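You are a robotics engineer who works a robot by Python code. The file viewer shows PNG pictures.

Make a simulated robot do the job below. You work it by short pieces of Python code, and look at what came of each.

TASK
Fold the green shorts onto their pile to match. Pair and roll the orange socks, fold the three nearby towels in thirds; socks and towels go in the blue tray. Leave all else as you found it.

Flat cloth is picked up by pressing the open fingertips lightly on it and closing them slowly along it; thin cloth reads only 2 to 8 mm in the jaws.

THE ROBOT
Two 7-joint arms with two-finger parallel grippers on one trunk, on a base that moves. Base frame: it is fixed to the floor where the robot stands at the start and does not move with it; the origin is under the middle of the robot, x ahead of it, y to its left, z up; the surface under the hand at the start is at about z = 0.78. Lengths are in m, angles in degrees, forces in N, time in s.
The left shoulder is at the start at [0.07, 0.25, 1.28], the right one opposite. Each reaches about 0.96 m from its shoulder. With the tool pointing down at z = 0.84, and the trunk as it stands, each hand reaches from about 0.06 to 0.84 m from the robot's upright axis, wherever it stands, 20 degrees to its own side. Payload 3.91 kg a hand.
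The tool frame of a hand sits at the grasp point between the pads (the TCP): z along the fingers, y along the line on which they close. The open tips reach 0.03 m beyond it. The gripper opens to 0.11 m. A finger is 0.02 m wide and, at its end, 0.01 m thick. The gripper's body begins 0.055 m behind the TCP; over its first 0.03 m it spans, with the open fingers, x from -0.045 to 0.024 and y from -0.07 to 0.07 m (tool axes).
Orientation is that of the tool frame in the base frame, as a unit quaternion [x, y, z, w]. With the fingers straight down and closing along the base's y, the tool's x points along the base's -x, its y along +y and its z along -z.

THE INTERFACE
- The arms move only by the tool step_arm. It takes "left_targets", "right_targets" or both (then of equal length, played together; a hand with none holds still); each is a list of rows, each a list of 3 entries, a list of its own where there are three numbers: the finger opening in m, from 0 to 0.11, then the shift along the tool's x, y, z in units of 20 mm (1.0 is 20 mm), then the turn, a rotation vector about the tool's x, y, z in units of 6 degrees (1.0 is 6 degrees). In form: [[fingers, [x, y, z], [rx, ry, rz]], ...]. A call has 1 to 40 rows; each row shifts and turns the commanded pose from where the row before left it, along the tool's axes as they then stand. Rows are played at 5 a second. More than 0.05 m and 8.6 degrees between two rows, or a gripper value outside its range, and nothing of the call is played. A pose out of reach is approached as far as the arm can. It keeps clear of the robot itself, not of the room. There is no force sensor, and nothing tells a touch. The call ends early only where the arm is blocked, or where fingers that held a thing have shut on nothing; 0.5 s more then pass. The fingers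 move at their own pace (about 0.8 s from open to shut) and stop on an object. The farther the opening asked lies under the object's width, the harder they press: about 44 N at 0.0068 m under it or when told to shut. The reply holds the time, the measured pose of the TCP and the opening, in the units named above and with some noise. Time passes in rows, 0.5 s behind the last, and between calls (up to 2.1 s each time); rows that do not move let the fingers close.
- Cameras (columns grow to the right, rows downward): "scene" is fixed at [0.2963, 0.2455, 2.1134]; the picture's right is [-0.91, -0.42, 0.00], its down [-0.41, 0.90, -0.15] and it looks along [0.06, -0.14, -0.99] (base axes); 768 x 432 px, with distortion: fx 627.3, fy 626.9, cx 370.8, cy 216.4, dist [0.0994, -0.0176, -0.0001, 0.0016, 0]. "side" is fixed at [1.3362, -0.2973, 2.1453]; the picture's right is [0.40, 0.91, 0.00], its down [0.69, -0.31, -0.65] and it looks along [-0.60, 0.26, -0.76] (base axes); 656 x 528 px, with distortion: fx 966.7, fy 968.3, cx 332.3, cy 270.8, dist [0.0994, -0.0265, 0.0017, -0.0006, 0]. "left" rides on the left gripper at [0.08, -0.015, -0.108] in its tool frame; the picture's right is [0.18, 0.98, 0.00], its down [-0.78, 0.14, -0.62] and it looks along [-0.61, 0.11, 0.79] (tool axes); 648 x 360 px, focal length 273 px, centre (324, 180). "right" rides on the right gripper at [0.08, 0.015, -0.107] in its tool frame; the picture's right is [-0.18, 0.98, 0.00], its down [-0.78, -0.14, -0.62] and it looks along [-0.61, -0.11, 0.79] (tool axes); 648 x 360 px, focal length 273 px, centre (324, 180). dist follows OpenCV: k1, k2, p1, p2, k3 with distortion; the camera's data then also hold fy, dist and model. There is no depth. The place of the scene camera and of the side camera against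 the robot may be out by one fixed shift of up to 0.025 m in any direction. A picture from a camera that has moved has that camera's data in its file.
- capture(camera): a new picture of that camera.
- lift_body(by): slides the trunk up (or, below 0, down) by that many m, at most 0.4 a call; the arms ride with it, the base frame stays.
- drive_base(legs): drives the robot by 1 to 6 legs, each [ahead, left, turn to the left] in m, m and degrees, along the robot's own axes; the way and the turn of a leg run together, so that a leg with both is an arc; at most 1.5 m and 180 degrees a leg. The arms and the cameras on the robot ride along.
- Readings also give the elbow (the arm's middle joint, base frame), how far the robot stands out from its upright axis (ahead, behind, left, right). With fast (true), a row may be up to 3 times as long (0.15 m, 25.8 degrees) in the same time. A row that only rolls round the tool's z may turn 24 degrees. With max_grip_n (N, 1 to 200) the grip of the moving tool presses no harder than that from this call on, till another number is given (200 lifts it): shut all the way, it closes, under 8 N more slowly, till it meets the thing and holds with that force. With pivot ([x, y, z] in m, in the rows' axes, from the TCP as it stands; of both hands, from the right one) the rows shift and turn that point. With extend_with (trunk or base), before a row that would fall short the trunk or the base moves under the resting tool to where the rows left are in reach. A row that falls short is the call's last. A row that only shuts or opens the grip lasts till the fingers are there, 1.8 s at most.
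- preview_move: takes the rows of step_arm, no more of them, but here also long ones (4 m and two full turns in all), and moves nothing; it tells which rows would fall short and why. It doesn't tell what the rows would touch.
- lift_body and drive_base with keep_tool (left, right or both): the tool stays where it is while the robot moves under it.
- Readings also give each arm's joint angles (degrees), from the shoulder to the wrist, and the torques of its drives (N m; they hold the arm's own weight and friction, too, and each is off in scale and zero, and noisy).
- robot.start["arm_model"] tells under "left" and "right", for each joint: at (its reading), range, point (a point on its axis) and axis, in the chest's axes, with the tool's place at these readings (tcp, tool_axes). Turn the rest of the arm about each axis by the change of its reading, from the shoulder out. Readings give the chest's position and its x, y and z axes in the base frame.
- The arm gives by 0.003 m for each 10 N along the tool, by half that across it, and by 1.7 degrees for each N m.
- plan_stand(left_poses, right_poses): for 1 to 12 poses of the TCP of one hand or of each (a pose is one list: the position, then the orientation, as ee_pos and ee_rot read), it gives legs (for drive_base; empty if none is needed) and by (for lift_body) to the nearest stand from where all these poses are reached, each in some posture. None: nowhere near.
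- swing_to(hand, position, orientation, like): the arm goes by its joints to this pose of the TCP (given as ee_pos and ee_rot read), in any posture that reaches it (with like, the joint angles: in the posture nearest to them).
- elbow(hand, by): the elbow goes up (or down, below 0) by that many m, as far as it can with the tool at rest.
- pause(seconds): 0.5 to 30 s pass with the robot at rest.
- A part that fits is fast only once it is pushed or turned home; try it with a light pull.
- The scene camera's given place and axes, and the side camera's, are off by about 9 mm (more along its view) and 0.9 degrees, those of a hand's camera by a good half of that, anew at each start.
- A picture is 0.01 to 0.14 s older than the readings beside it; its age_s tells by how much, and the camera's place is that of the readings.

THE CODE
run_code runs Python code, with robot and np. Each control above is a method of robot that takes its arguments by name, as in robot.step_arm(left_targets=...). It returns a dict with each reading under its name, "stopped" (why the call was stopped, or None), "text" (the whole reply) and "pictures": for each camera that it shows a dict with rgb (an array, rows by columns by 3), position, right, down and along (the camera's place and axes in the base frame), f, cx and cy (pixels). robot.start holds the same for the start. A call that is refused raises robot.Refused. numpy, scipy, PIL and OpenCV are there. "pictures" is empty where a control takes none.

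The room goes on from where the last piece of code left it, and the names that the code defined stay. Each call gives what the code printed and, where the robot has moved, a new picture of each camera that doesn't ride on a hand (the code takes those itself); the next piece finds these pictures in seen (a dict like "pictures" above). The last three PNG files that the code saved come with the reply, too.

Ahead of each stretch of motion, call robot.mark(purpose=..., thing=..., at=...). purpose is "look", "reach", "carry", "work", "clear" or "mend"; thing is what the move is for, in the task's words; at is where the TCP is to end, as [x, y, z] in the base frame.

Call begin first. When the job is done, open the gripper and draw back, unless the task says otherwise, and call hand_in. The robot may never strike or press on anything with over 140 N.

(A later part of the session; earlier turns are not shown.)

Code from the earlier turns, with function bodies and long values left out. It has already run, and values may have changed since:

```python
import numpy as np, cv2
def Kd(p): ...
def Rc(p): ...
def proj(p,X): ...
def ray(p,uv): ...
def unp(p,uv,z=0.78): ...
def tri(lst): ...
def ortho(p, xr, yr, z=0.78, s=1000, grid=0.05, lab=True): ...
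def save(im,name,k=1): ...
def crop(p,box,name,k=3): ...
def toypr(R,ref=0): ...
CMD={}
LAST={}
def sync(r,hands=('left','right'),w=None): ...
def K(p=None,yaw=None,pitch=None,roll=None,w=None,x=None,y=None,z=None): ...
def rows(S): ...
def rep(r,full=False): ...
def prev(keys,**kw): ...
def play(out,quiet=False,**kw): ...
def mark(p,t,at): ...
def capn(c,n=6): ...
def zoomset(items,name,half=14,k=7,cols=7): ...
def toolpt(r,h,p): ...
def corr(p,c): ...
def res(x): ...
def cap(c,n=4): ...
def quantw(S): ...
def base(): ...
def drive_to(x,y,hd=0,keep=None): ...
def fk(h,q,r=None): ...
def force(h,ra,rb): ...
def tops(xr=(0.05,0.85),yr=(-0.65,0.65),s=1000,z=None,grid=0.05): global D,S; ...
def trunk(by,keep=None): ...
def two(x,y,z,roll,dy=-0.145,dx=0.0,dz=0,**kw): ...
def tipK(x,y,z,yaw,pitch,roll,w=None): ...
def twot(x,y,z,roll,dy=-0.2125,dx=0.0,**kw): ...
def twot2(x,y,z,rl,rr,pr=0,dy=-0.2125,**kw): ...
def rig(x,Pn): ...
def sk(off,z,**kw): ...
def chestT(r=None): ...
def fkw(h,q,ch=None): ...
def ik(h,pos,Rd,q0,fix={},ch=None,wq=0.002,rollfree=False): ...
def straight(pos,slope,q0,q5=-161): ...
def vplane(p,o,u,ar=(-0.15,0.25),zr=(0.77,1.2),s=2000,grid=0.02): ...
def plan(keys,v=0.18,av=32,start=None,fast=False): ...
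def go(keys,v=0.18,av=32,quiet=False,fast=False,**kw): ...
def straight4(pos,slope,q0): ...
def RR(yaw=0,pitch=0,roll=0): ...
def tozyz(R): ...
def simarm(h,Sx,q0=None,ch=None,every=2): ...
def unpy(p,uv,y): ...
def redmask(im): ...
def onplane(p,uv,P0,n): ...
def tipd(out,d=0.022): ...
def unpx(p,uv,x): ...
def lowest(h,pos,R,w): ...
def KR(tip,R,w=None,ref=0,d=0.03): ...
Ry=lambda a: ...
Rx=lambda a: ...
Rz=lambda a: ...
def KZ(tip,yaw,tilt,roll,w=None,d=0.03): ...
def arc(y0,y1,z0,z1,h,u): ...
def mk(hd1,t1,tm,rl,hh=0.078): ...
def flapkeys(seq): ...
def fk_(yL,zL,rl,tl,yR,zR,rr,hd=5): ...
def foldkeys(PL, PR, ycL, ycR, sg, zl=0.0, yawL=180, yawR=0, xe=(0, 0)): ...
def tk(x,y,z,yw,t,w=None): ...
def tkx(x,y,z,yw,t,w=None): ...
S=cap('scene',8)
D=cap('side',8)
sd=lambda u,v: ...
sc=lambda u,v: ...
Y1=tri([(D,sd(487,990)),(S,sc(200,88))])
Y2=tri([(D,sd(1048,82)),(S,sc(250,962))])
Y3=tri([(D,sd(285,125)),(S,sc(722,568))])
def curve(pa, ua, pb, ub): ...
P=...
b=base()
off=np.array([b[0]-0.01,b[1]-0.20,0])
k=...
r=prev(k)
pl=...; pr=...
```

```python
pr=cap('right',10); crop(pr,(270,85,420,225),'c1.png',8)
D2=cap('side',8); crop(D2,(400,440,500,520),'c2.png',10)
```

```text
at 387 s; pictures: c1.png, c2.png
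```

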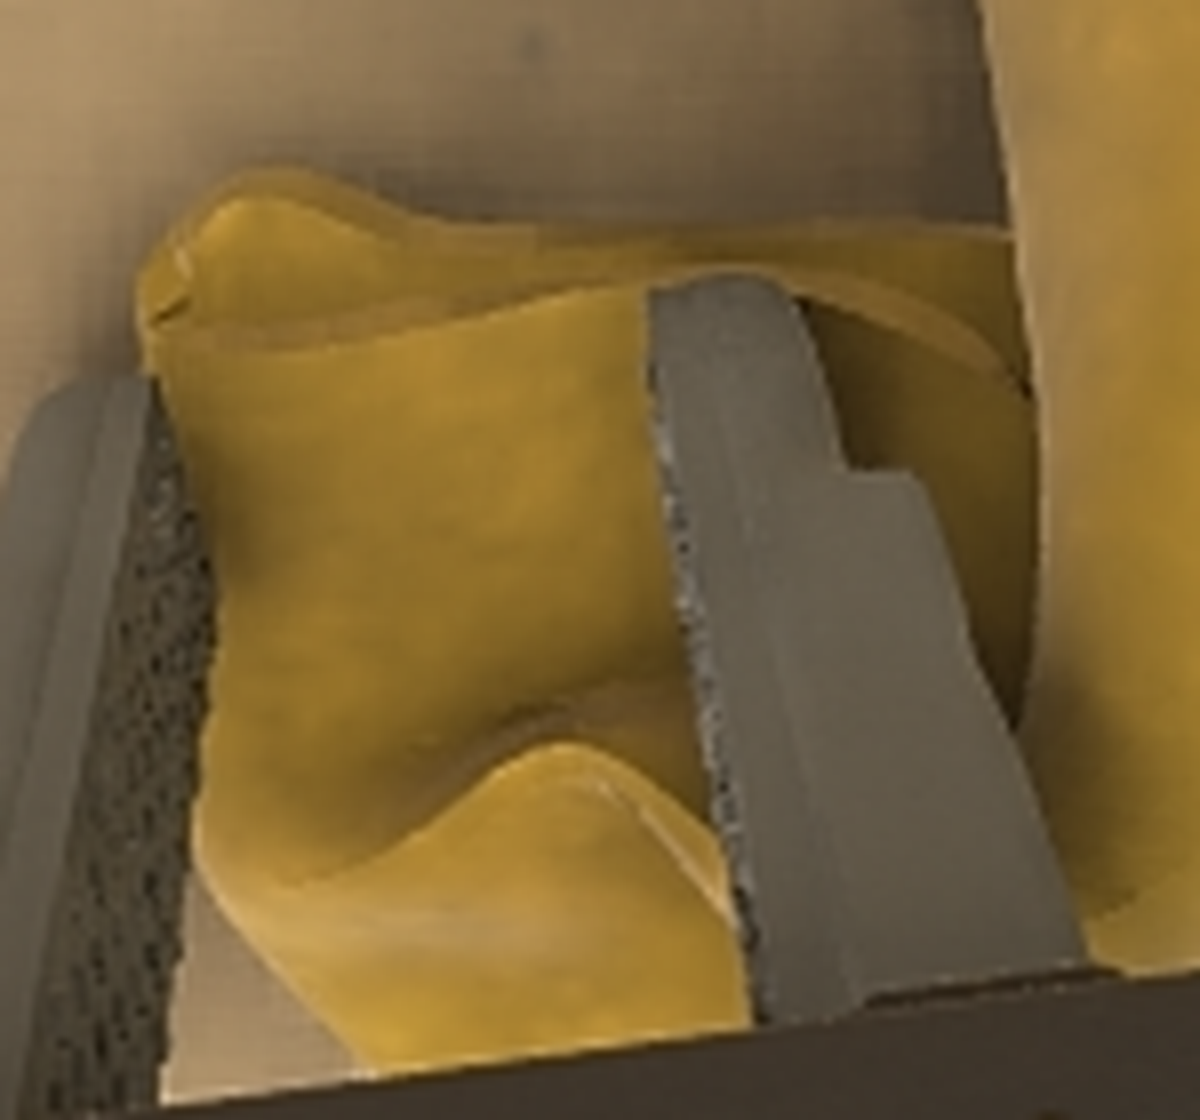

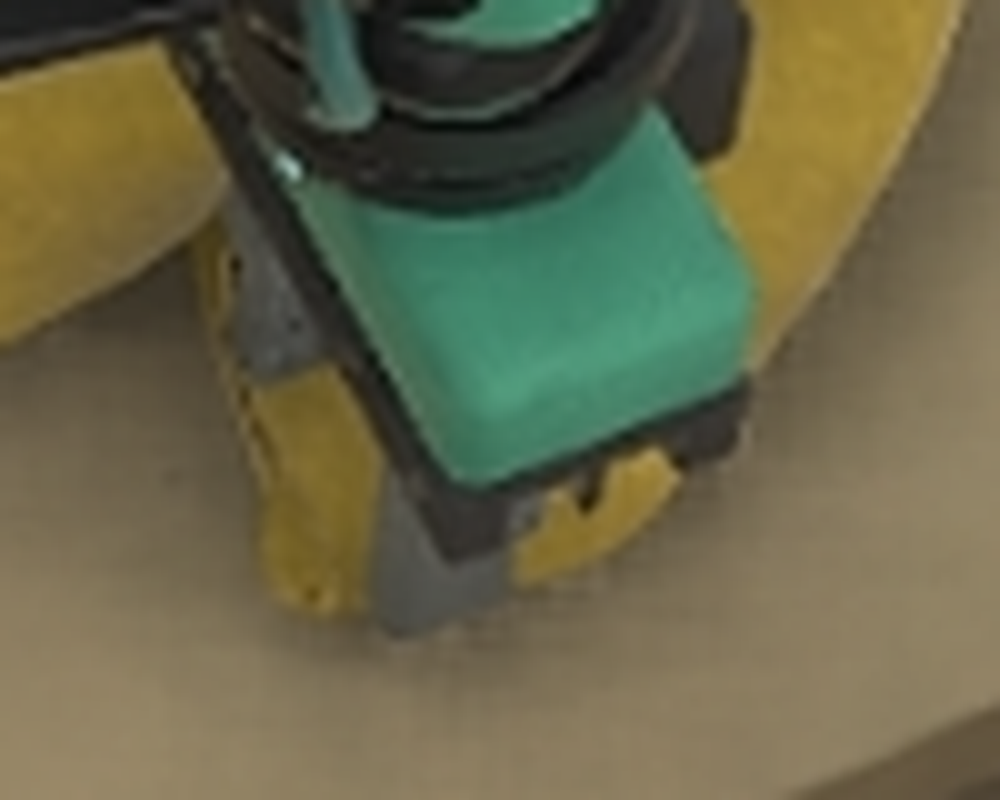

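```python
k1=[dict(L=K(w=0.0),R=K(z=0.85),t=1.0),dict(L=K(w=0.0),R=K((0.74,0.10,0.885)),t=0.2)]
k2=[dict(L=K((0.64,0.32,0.90),yaw=345),R=K((0.70,0.03,0.94),yaw=85,pitch=15,w=0.05)),
    dict(L=KR((0.64,0.25,1.12),Ry(-15)*RR(305,0,0),ref=300),R=K((0.58,-0.06,1.01),yaw=72,pitch=45)),
    dict(L=KR((0.62,0.21,1.30),Ry(-42)*RR(270,0,0),ref=270),R=K((0.50,-0.07,1.04),yaw=65,pitch=62))]
r=prev(k1+k2,v=0.22); print(r['text'][:300]); out=plan(k1+k2,v=0.22); simarm('left',out['left'],every=5); simarm('right',out['right'],every=5)
if 'every row' in r['text']:
    mark('work','yellow towel',[0.637,0.334,0.8165])
    go(k1)
    pl=cap('left',4); save(pl['rgb'],'h.png',2)
```

```text
rows 23 step 1 every row is in reach
every row is in reach
0 [ 54  28 -71  81  59 -86  44] elbow [0.38 0.6  1.04] err 0.000 0.0
5 [ 54  28 -71  81  59 -86  44] elbow [0.38 0.6  1.04] err 0.000 0.0
10 [ 64  28 -69  89  66 -96  35] elbow [0.41 0.6  1.1 ] err 0.000 0.0
15 [  79   25  -67   97   70 -104   16] elbow [0.45 0.58 1.19] err 0.000 0.0
20 [  96   21  -68  103   67 -108   -6] elbow [0.46 0.55 1.3 ] err 0.000 0.0
23 [ 100   21  -68  106   63 -106  -14] elbow [0.46 0.55 1.33] err 0.000 0.0
0 [ 69   0 -89  34  77 -74 -55] elbow [ 0.46 -0.05  1.11] err 0.000 0.0
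5 [ 72   3 -88  40  78 -77 -52] elbow [ 0.46 -0.07  1.13] err 0.000 0.0
10 [ 71  37 -77  83  88 -74 -41] elbow [ 0.39 -0.3   1.14] err 0.000 0.0
15 [ 60  61 -67 105 101 -55 -40] elbow [ 0.27 -0.41  1.15] err 0.000 0.0
20 [ 49  75 -63 120 113 -35 -46] elbow [ 0.17 -0.45  1.18] err 0.000 0.0
23 [ 45  79 -62 124 119 -28 -51] elbow [ 0.15 -0.46  1.19] err 0.000 0.0
t=389.3 stopped=None
 left pos [0.6374 0.3341 0.8171] ypr [ 3.548e+02  0.000e+00 -2.000e-01] w 0.0027 | err [0.4 0.1 0.6] | q [ 54  29 -71  83  59 -86  45]
 right pos [0.7399 0.1005 0.8849] ypr [89.9  0.2  0. ] w 0.0339 | err [-0.1  0.5 -0.1] | q [ 74  13 -88  57  78 -80 -46]
at 389 s; pictures: scene, side, h.png
```

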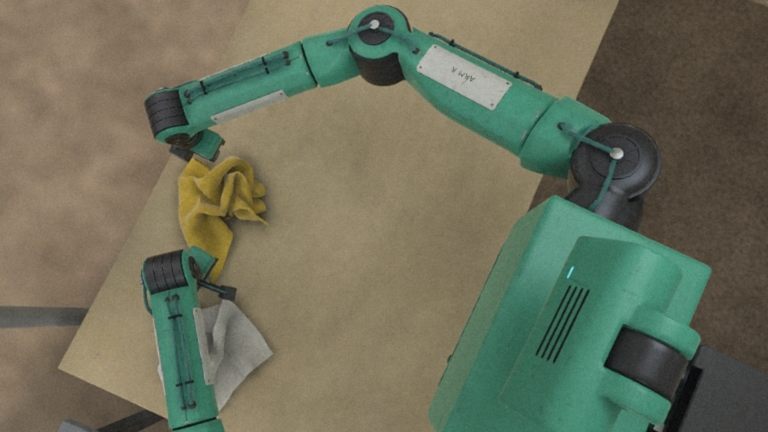

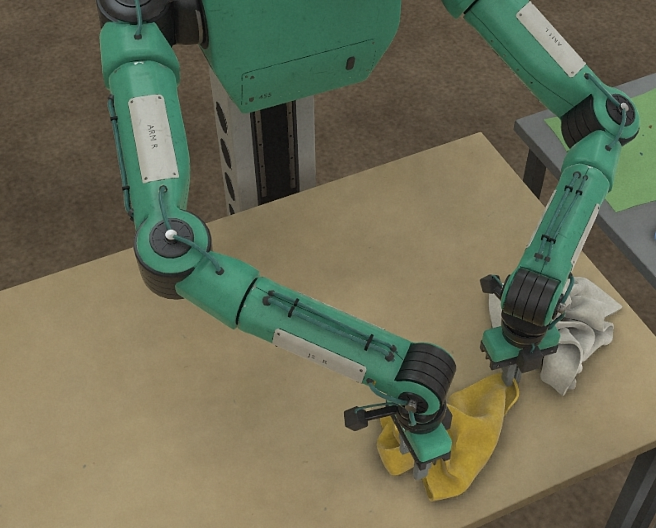

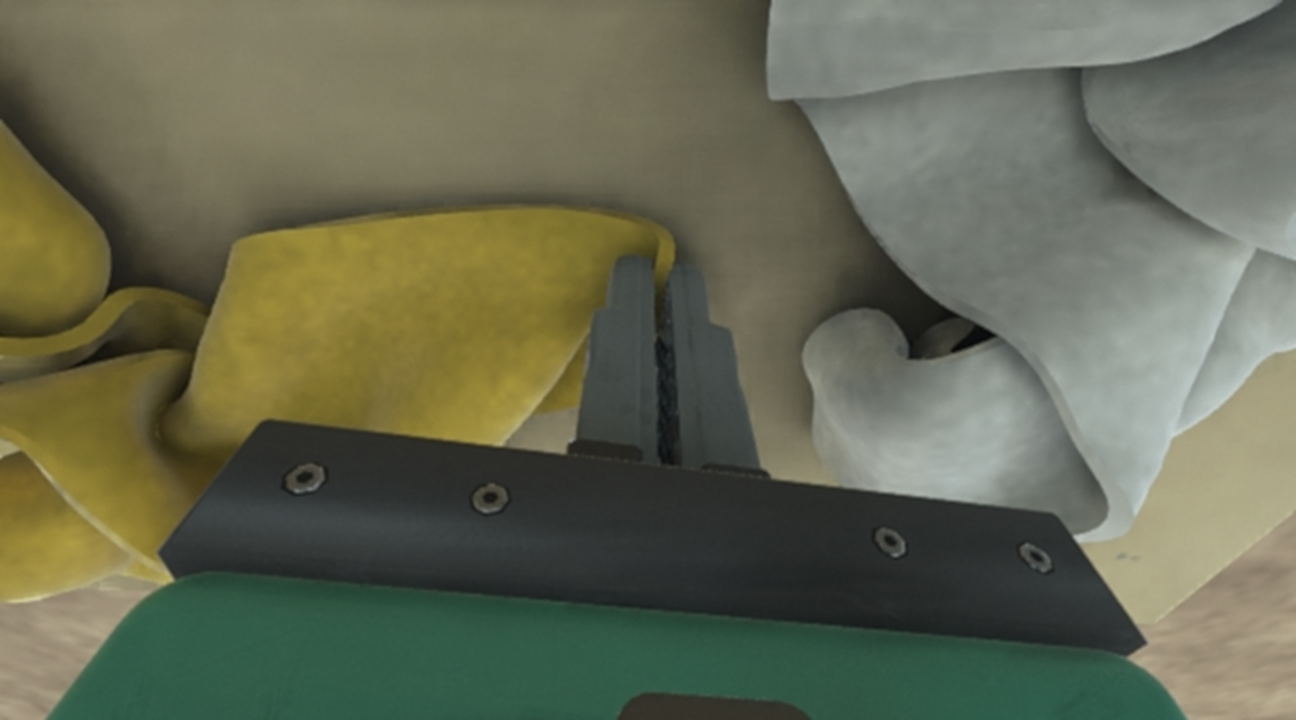

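```python
mark('carry','yellow towel',[0.60,0.21,1.322])
go(k2,v=0.2)
S=cap('scene');D=cap('side');pl=cap('left',4); pr=cap('right',4); save(np.vstack([pl['rgb'],pr['rgb']]),'h.png',2)
```

```text
t=393.8 stopped=None
 left pos [0.5993 0.2112 1.3225] ypr [270.1   0.   41.9] w 0.0026 | err [-0.6  1.2  0.2] | q [ 107   23  -76  107   69 -100  -10]
 right pos [ 0.5001 -0.0707  1.0401] ypr [65.  62.1  0.2] w 0.0499 | err [ 0.1 -0.7  0.1] | q [ 44  79 -60 124 119 -28 -51]
at 394 s; pictures: scene, side, h.png
```

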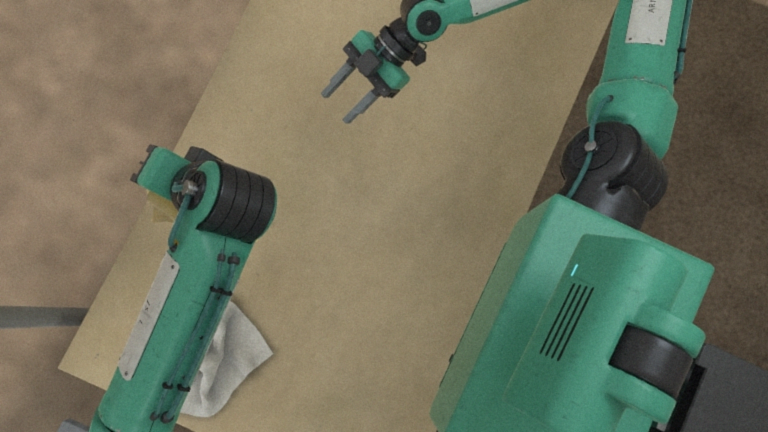

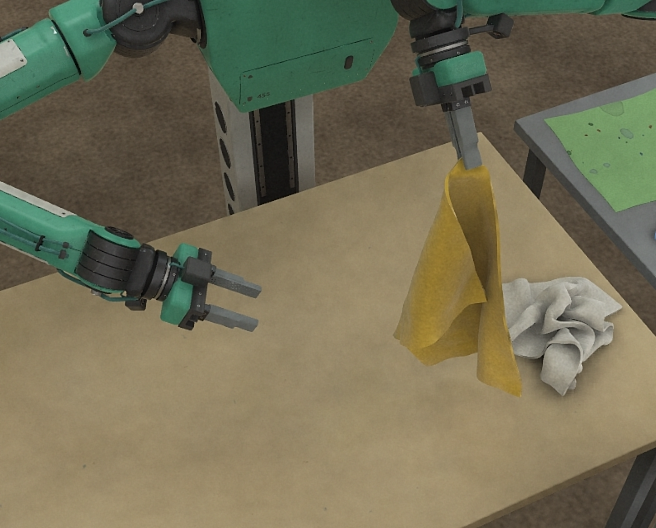

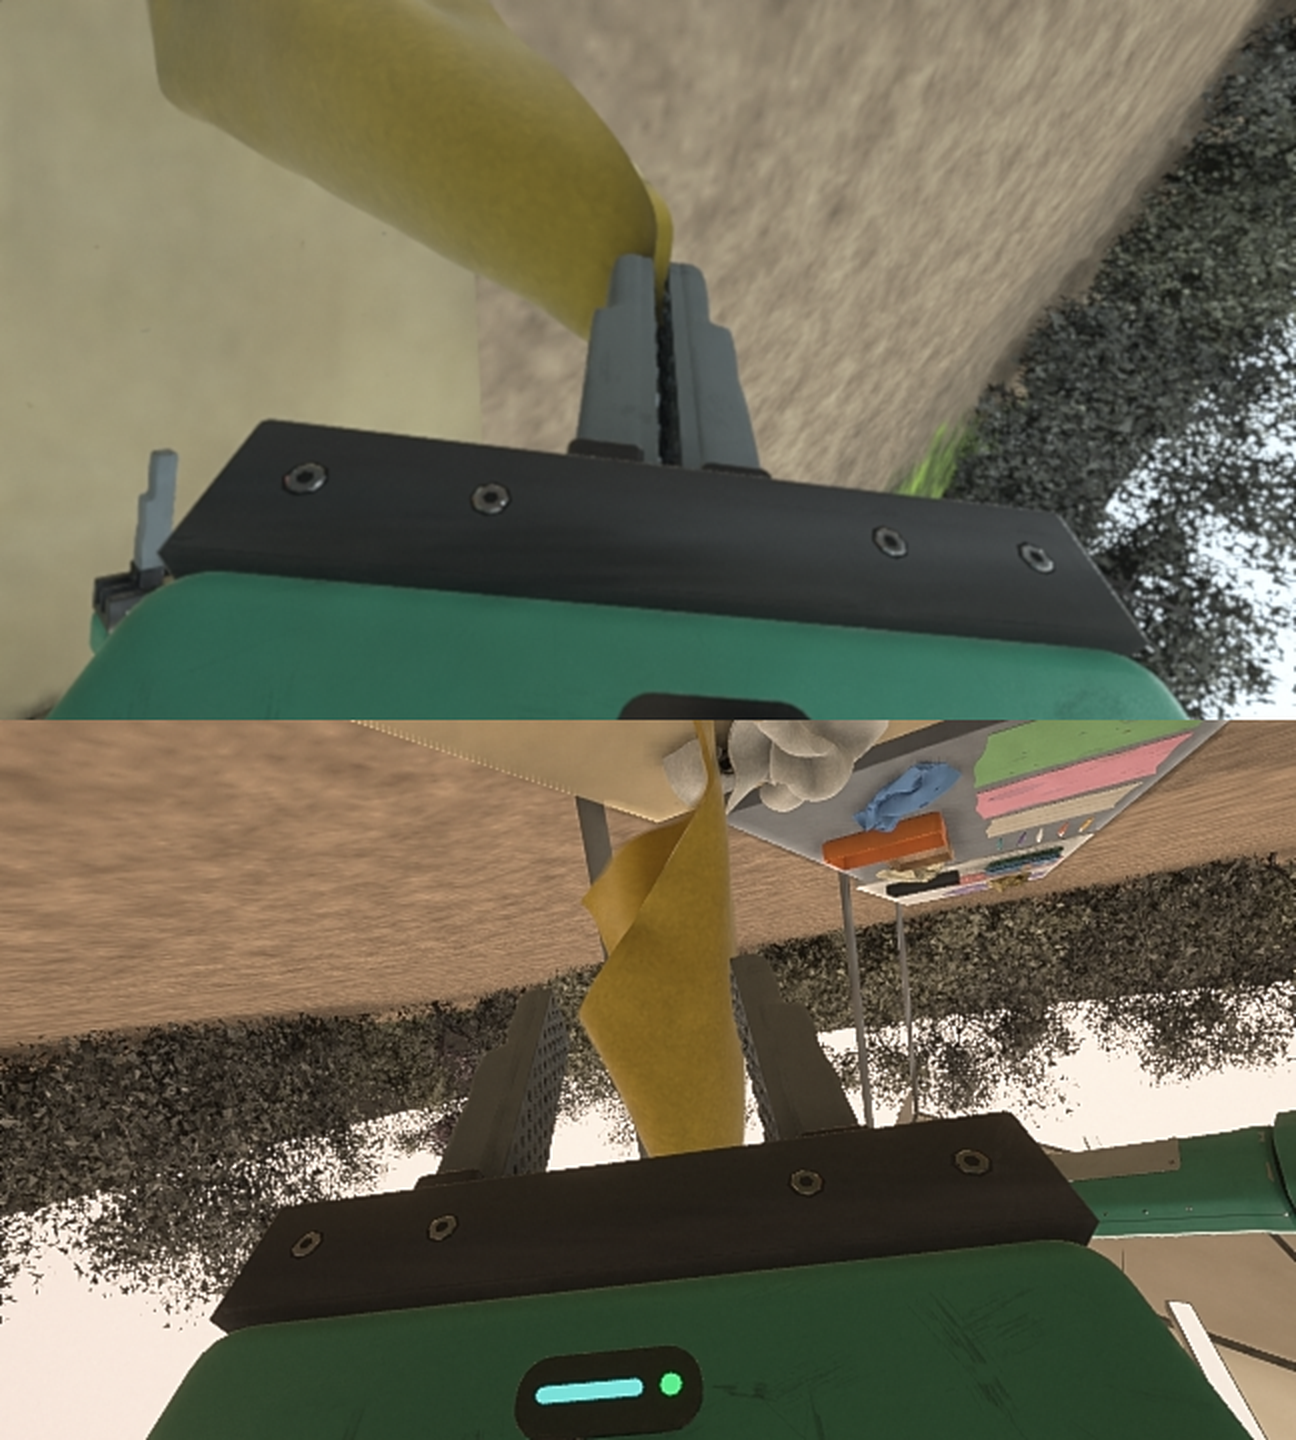

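```python
D=cap('side');pr=cap('right',4);pl=cap('left',4)
crop(D,(380,140,540,410),'c1.png',4); crop(pr,(260,0,400,230),'c2.png',4)
tipL=np.array(LAST['left_ee_pos'])+RR(*CMD['left'][3:6]).apply([0,0,0.03]); print('tip',tipL)
for nm,a_,b_ in [('H',(485,302),(290.5,148)),('long',(521,395),(292,91))]:
    t_=tri([(D,a_),(pr,b_)]); print(nm,t_,np.linalg.norm(t_[0]-tipL))
```

```text
tip [0.61937392 0.2112     1.30020566]
H (array([0.69430625, 0.21355611, 1.06151171]), array([0.0375, 0.0375])) 0.2501903363045972
long (array([0.74295142, 0.26829869, 0.93298501]), array([0., 0.])) 0.3916409829825747
at 396 s; pictures: c1.png, c2.png
```

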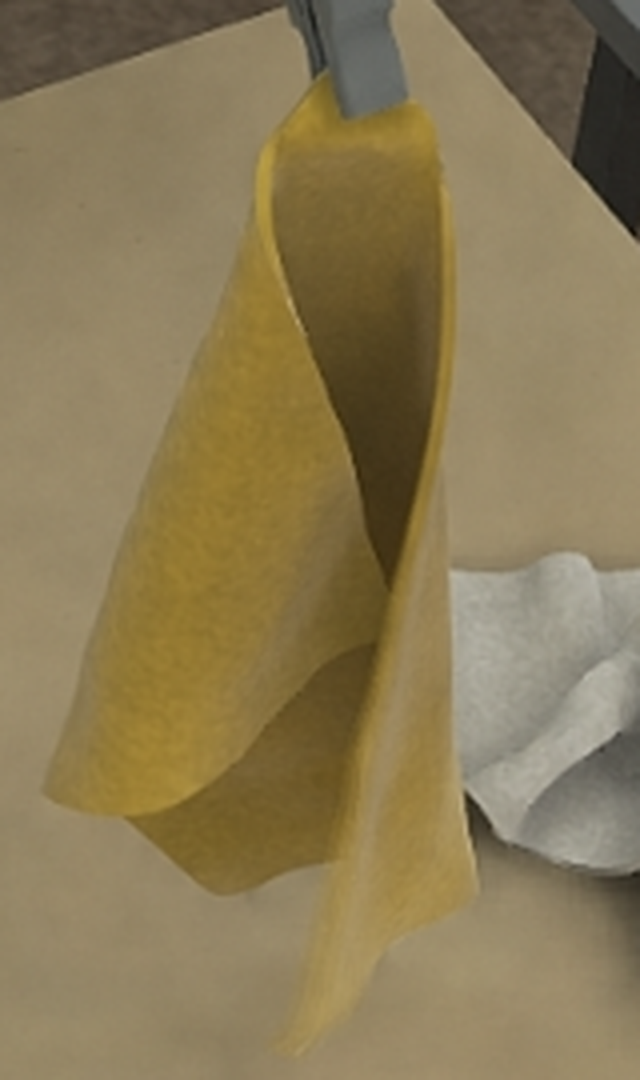

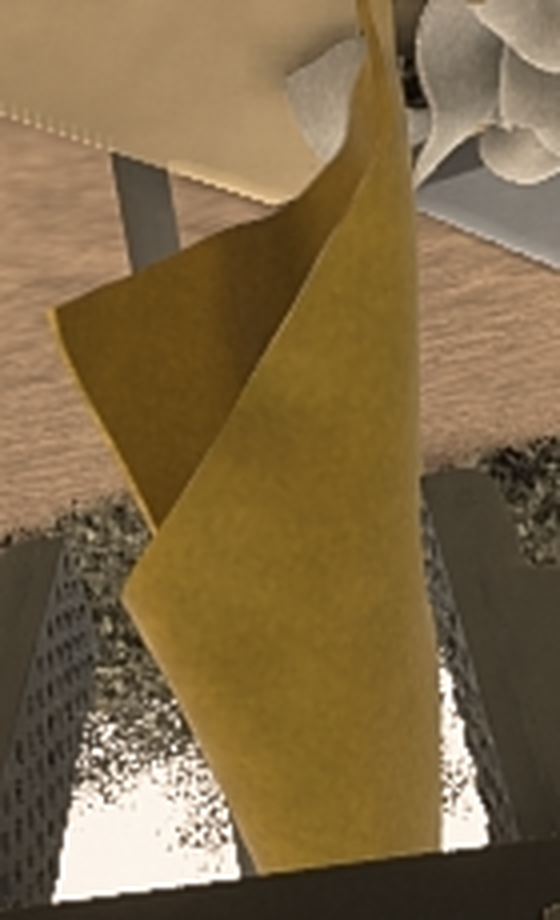

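```python
CMD['left'][3:6]=tozyz(RR(*CMD['left'][3:6])); print(CMD['left'])
for tip,hd,tl,rot in [((0.66,0.28,1.33),0,42,200),((0.68,0.30,1.33),10,42,200),((0.66,0.28,1.33),-15,42,215),((0.66,0.28,1.33),20,42,190)]:
    k=[dict(L=KZ(tip,hd,tl,CMD['left'][5]-rot))]
    out=plan(k,av=38); print(tip,hd,rot,toypr(RR(*out['left'][-1][3:6]),450).round()); simarm('left',out['left'],every=14)
```

```text
[5.99926082e-01 2.10000000e-01 1.32229434e+00 0.00000000e+00
 1.04200000e+03 9.00000000e+01 0.00000000e+00]
(0.66, 0.28, 1.33) 0 200 [465. -13. -40.]
0 [ 107   23  -76  106   69 -100  -11] elbow [0.44 0.57 1.36] err 0.000 0.0
14 [  98   24  -65  105   62 -107   64] elbow [0.45 0.57 1.31] err 0.000 0.0
28 [  89   21  -49  103   52 -115  153] elbow [0.46 0.56 1.26] err 0.000 0.0
32 [  89   21  -49  102   52 -115  167] elbow [0.46 0.56 1.25] err 0.000 0.0
(0.68, 0.3, 1.33) 10 200 [475. -13. -40.]
0 [ 107   23  -76  106   69 -100  -11] elbow [0.44 0.57 1.36] err 0.000 0.0
14 [  99   23  -66  104   61 -108   63] elbow [0.45 0.57 1.32] err 0.000 0.0
28 [  92   22  -55   99   52 -115  155] elbow [0.46 0.56 1.28] err 0.000 0.0
33 [  91   22  -53   98   49 -115  172] elbow [0.46 0.56 1.27] err 0.005 1.0
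(0.66, 0.28, 1.33) -15 215 [462. -23. -36.]
0 [ 107   23  -76  106   69 -100  -11] elbow [0.44 0.57 1.36] err 0.000 0.0
14 [  98   25  -64  106   64 -103   59] elbow [0.45 0.58 1.31] err 0.000 0.0
28 [  85   23  -44  104   56 -110  146] elbow [0.46 0.57 1.23] err 0.000 0.0
34 [  83   21  -39  103   53 -112  166] elbow [0.46 0.56 1.22] err 0.000 0.0
(0.66, 0.28, 1.33) 20 190 [477.  -7. -42.]
0 [ 107   23  -76  106   69 -100  -11] elbow [0.44 0.57 1.36] err 0.000 0.0
14 [ 100   21  -67  103   61 -111   64] elbow [0.46 0.55 1.32] err 0.000 0.0
28 [ 101   22  -67   98   59 -115  162] elbow [0.46 0.56 1.33] err 0.000 0.0
33 [  98   21  -62   95   54 -115  172] elbow [0.46 0.55 1.31] err 0.021 4.4
at 396 s; pictures: none, as the robot has not moved
```

```python
kL=[dict(L=KZ((0.655,0.285,1.335),0,55,-95))]
out=plan(kL,av=38); print(toypr(RR(*out['left'][-1][3:6]),450).round()); simarm('left',out['left'],every=14); print(prev(kL,av=38)['text'][:200])
for hd in (25,42):
    f=RR(hd,80,0).apply([0,0,1]); G=np.array([0.54,0.27,0.975])
    k=[dict(R=K(G-f*0.08,yaw=hd,pitch=80,roll=0)),dict(R=K(G))]
    print(hd); simarm('right',plan(k)['right'],every=4)
```

```text
[453.  -4. -55.]
0 [ 107   23  -76  106   69 -100  -11] elbow [0.44 0.57 1.36] err 0.000 0.0
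14 [  97   25  -64  109   56 -106   69] elbow [0.45 0.58 1.3 ] err 0.000 0.0
28 [  82   21  -45  112   36 -114  146] elbow [0.46 0.56 1.21] err 0.000 0.0
29 [  81   21  -44  112   36 -114  149] elbow [0.46 0.56 1.21] err 0.000 0.0
rows 29 step 1 every row is in reach
every row is in reach
25
0 [ 44  79 -60 124 117 -28 -50] elbow [ 0.15 -0.46  1.19] err 0.000 0.0
4 [ 21  61 -42 135  43 -29  16] elbow [ 0.17 -0.41  1.06] err 0.000 0.0
8 [  1  13 -45 131 -19 -49  26] elbow [ 0.1  -0.15  0.86] err 0.000 0.0
12 [  7   0 -46 113 -28 -44  29] elbow [ 0.14 -0.06  0.85] err 0.000 0.0
42
0 [ 44  79 -60 124 117 -28 -50] elbow [ 0.15 -0.46  1.19] err 0.000 0.0
4 [ 26  62 -47 132  53 -24   7] elbow [ 0.18 -0.42  1.07] err 0.000 0.0
8 [  7  20 -43 128   4 -39  16] elbow [ 0.14 -0.19  0.87] err 0.000 0.0
11 [ 13   9 -46 114   1 -37  15] elbow [ 0.18 -0.12  0.87] err 0.000 0.0
at 399 s; pictures: scene, side
```

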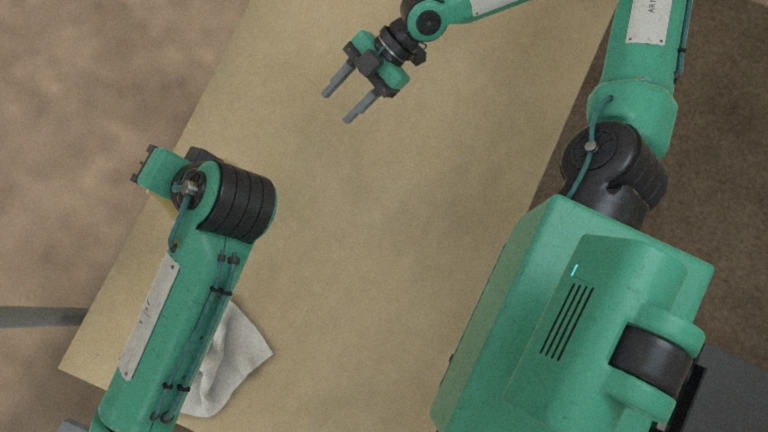

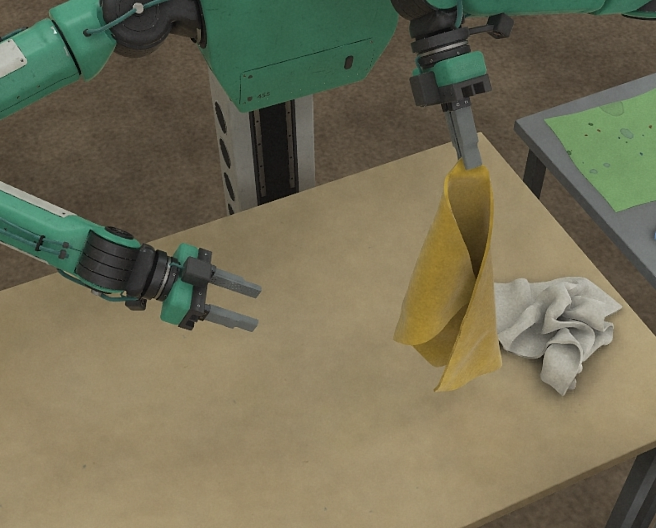

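```python
D=cap('side');pr=cap('right',4);pl=cap('left',4)
crop(D,(380,140,540,410),'c1.png',4); crop(pr,(240,0,400,230),'c2.png',4); save(pl['rgb'],'h.png',1.5)
```

```text
at 401 s; pictures: c1.png, c2.png, h.png
```

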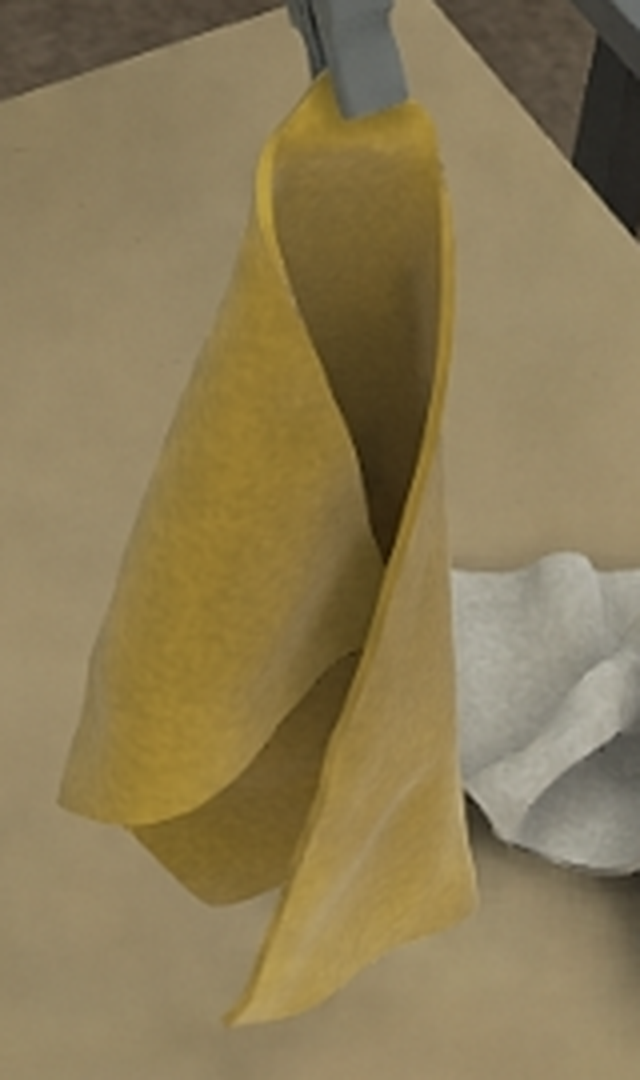

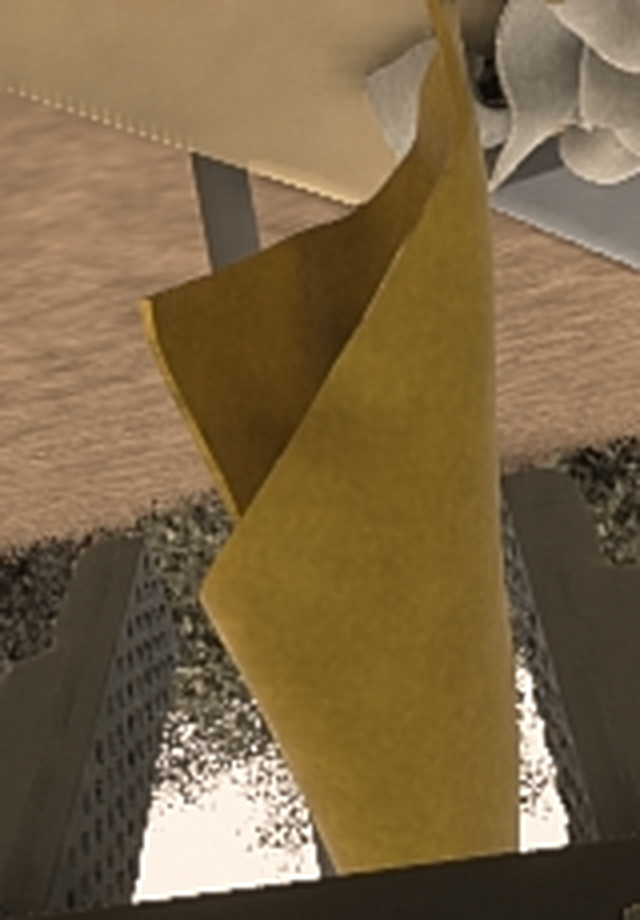

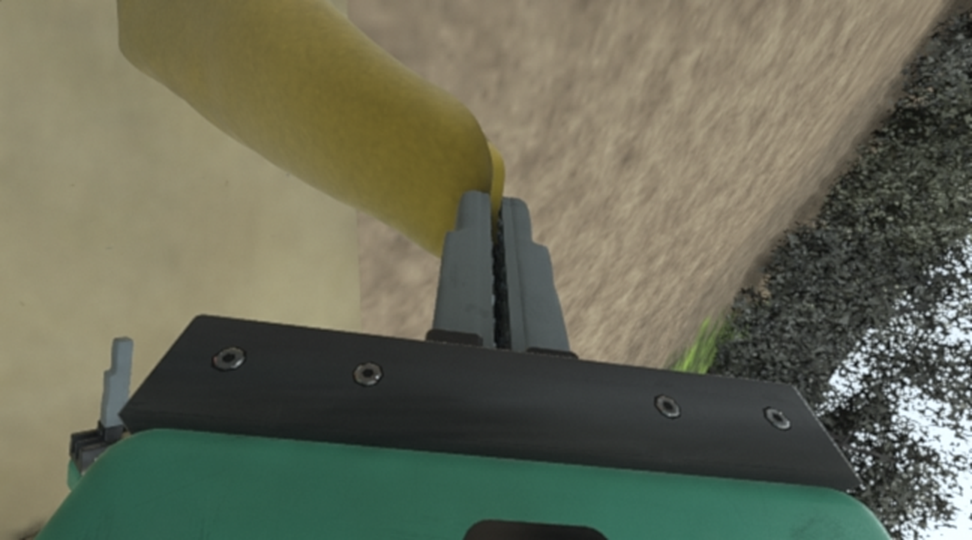

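```python
A=tri([(D,(380+225/4,140+1024/4)),(pr,(240+145/4,298/4))]); print(A,np.linalg.norm(A[0]-tipL))
P=curve(D,[(380+u/4,140+v/4) for u,v in [(300,1010),(380,960),(470,915)]],pr,[(240+u/4,v/4) for u,v in [(145,298),(250,262),(350,215),(415,140)]])
def curve2(pa,ua,pb,ub,zr=(0.8,1.3)):
    ub=np.array(ub,float); t=np.linspace(0,len(ub)-1,100); UB=np.c_[np.interp(t,range(len(ub)),ub[:,0]),np.interp(t,range(len(ub)),ub[:,1])]
    P=[]
    for u_ in ua:
        rs=[r_ for r_ in (tri([(pa,u_),(pb,tuple(x_))]) for x_ in UB) if zr[0]<r_[0][2]<zr[1]]
        if rs: r_=min(rs,key=lambda r_:r_[1].sum()); P.append(np.r_[r_[0],r_[1].sum()])
    return np.array(P)
print(curve2(D,[(380+u/4,140+v/4) for u,v in [(300,1010),(380,960),(470,915)]],pr,[(240+u/4,v/4) for u,v in [(145,298),(250,262),(350,215),(415,140)]]).round(3))
```

```text
(array([0.6909262 , 0.15844817, 0.92544685]), array([0.0005, 0.0005])) 0.38515795450212387
[[0.692 0.189 0.917 0.   ]
 [0.677 0.233 0.903 0.   ]
 [0.664 0.282 0.885 0.   ]]
at 401 s; pictures: none, as the robot has not moved
```

```python
A=A[0]; f=RR(88,78,0).apply([0,0,1]); G=A+np.array([0,0,0.009])+f*(0.024-0.03)
k=[dict(R=K(G-f*0.07,yaw=88,pitch=78,roll=0,w=0.06))]
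out=plan(k); simarm('right',out['right'],every=3); print(lowest('right',G,RR(88,78,0),0.06))
r=prev(k+[dict(R=K(G))]); print(r['text'][:200])
if 'every row' in r['text']:
    mark('reach','yellow towel',G.round(3).tolist())
    go(k)
    D=cap('side');pr=cap('right',4); save(pr['rgb'],'h.png',2); crop(D,(380,140,540,410),'c1.png',4)
```

```text
0 [ 44  79 -60 124 117 -28 -50] elbow [ 0.15 -0.46  1.19] err 0.000 0.0
3 [ 44  62 -59 110 122 -36 -62] elbow [ 0.22 -0.42  1.11] err 0.000 0.0
6 [ 46  40 -56  84 130 -51 -79] elbow [ 0.31 -0.32  1.04] err 0.000 0.0
8 [ 48  31 -55  70 132 -60 -87] elbow [ 0.35 -0.26  1.02] err 0.000 0.0
(np.float64(0.9197), np.float64(0.924), np.float64(0.855))
rows 10 step 1 every row is in reach
every row is in reach
t=403.5 stopped=None
 left pos [0.5986 0.2111 1.3225] ypr [-89.9   0.   41.9] w 0.0026 | err [-1.3  1.1  0.2] | q [ 107   23  -76  107   69 -100  -10]
 right pos [0.6878 0.0843 0.9502] ypr [88.8 78.2 -0.7] w 0.0599 | err [-0.5  0.1 -0. ] | q [ 48  32 -55  71 133 -59 -87]
at 404 s; pictures: scene, side, h.png, c1.png
```

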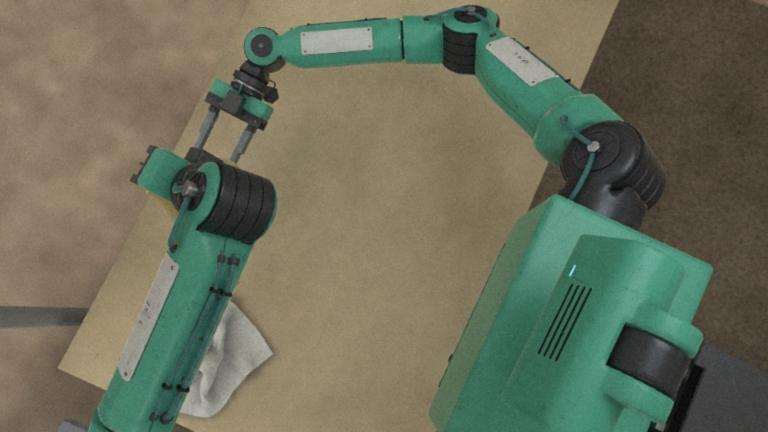

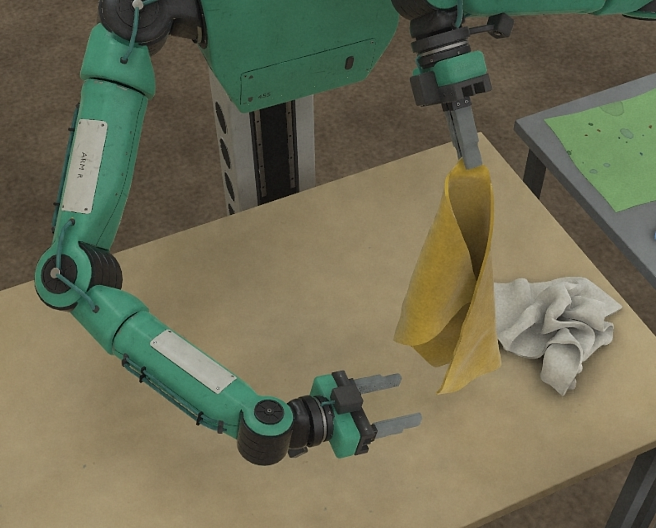

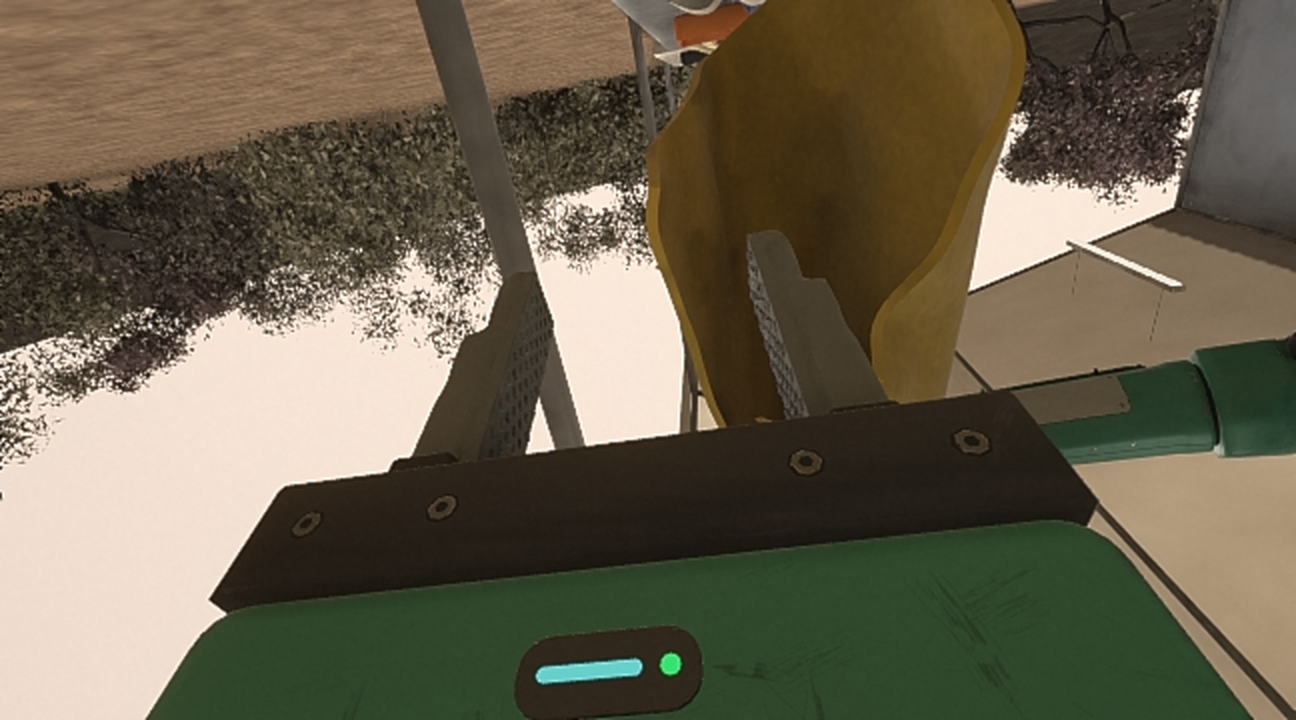

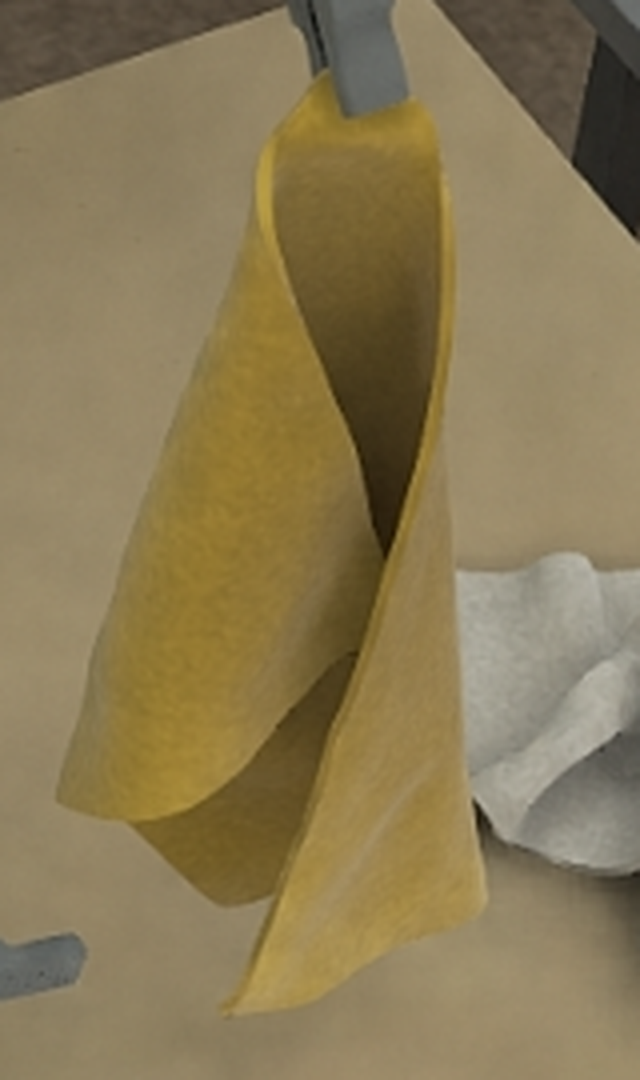

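```python
A=tri([(pr,(325.5,79)),(D,(435.5,393.8))]); print(A); A=A[0]
f=RR(92,78,0).apply([0,0,1]); G=A+np.array([0,0,0.009])+f*(0.025-0.03)
go([dict(R=K(G,yaw=92,w=0.045),v=0.1,stop=True),dict(R=K(w=0.0),t=0.8),dict(R=K(w=0.0),t=0.2)])
pr=cap('right',4); save(pr['rgb'],'h.png',2)
k=[dict(L=KZ((0.63,0.235,1.29),-5,40,135),R=KR((0.69,0.08,0.98),RR(92,68,0),ref=90)),
   dict(L=KZ((0.65,0.27,1.22),-25,33,170),R=KR((0.69,-0.03,1.07),RR(91,40,0),ref=90)),
   dict(L=KZ((0.68,0.305,1.13),-65,28,150),R=KR((0.68,-0.072,1.13),RR(90,10,0),ref=90))]
out=plan(k,av=38); print(tipd(out)); print(toypr(RR(*out['left'][-1][3:6]),180), RR(*out['left'][-1][3:6]).as_matrix().round(2)); simarm('left',out['left'],every=4)
print(prev(k,av=38)['text'][:200])
```

```text
(array([0.68478659, 0.16154571, 0.91725928]), array([0.0015, 0.0015]))
t=407.4 stopped=None
 left pos [0.5993 0.2119 1.3221] ypr [-89.9   0.   41.9] w 0.0026 | err [-0.6  1.9 -0.2] | q [ 107   23  -76  107   69 -100  -10]
 right pos [0.6845 0.1573 0.9271] ypr [91.9 78.1  0.2] w 0.0026 | err [-0.5  0.6 -0.2] | q [ 49  24 -58  66 131 -59 -89]
[0.391 0.389 0.386 0.381 0.376 0.37  0.366 0.362 0.36  0.357 0.353 0.349
 0.346 0.343 0.343 0.343 0.345 0.347 0.353 0.364 0.376 0.382]
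[148.18025636 -23.98981855  14.8879756 ] [[ 0.78 -0.6   0.2 ]
 [-0.48 -0.77 -0.43]
 [ 0.41  0.23 -0.88]]
0 [ 107   23  -76  106   69 -100  -11] elbow [0.45 0.57 1.36] err 0.000 0.0
4 [108  25 -77 107  70 -97 -29] elbow [0.44 0.58 1.37] err 0.000 0.0
8 [109  28 -79 107  73 -93 -61] elbow [0.43 0.6  1.37] err 0.000 0.0
12 [107  33 -81 108  76 -87 -92] elbow [0.42 0.63 1.35] err 0.000 0.0
16 [ 102   38  -81  107   80  -79 -123] elbow [0.41 0.66 1.32] err 0.000 0.0
20 [  91   41  -79   95   95  -73 -159] elbow [0.4  0.68 1.26] err 0.000 0.0
21 [  90   41  -79   94   97  -74 -162] elbow [0.4  0.68 1.25] err 0.000 0.0
rows 21 step 1 every row is in reach
every row is in reach
at 407 s; pictures: scene, side, h.png
```

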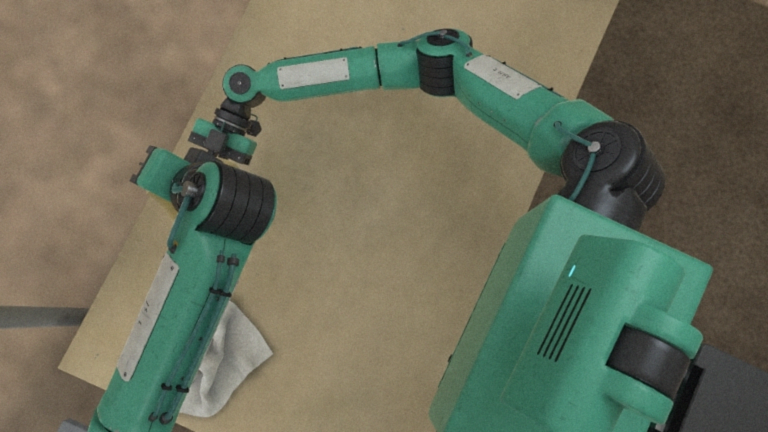

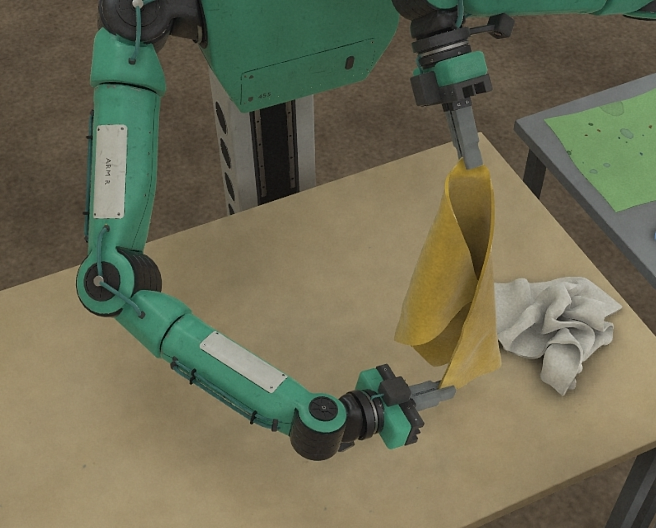

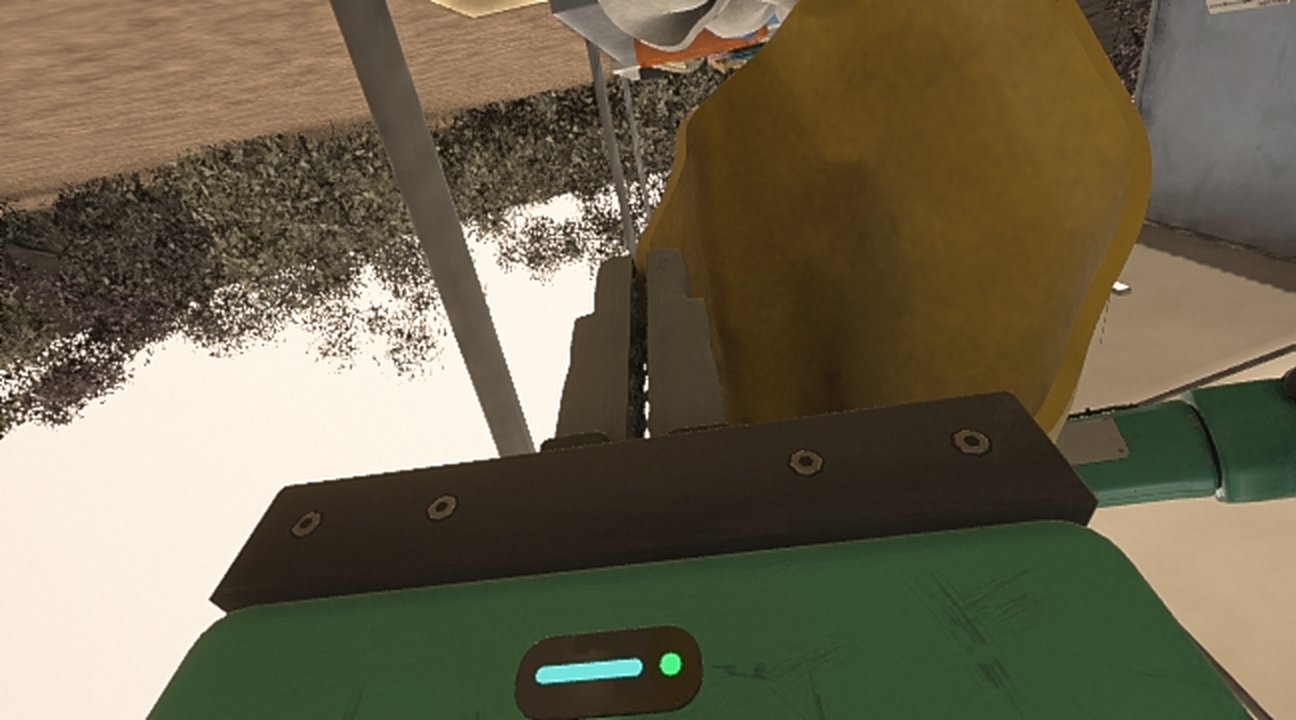

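```python
k=[dict(L=KZ((0.63,0.23,1.305),-5,40,135),R=KR((0.69,0.07,0.995),RR(92,68,0),ref=90)),
   dict(L=KZ((0.65,0.265,1.24),-25,33,170),R=KR((0.69,-0.04,1.09),RR(91,40,0),ref=90)),
   dict(L=KZ((0.68,0.30,1.14),-65,28,150),R=KR((0.68,-0.08,1.14),RR(90,10,0),ref=90))]
print(tipd(plan(k,av=38)))
r=prev(k,av=38); print(r['text'][:200])
if 'every row' in r['text']:
    mark('work','yellow towel',[0.68,-0.085,1.17])
    go(k,av=38)
    D=cap('side');pl=cap('left',4); pr=cap('right',4); save(np.vstack([pl['rgb'],pr['rgb']]),'h.png',1.5); crop(D,(230,170,560,460),'c1.png',3)
```

```text
[0.391 0.389 0.386 0.381 0.376 0.371 0.367 0.364 0.362 0.359 0.356 0.352
 0.349 0.347 0.346 0.347 0.349 0.352 0.357 0.368 0.379 0.385]
rows 21 step 1 every row is in reach
every row is in reach
t=412.7 stopped=None
 left pos [0.6735 0.3131 1.1661] ypr [-211.9  -24.4   15. ] w 0.0026 | err [-0.5  0.3 -0.4] | q [  91   41  -78   94   97  -74 -161]
 right pos [ 0.6805 -0.0855  1.1692] ypr [90.2 10.1  0.2] w 0.0026 | err [ 0.5 -0.3 -0.3] | q [ 93  43 -78  82  98 -98 -50]
at 413 s; pictures: scene, side, h.png, c1.png
```

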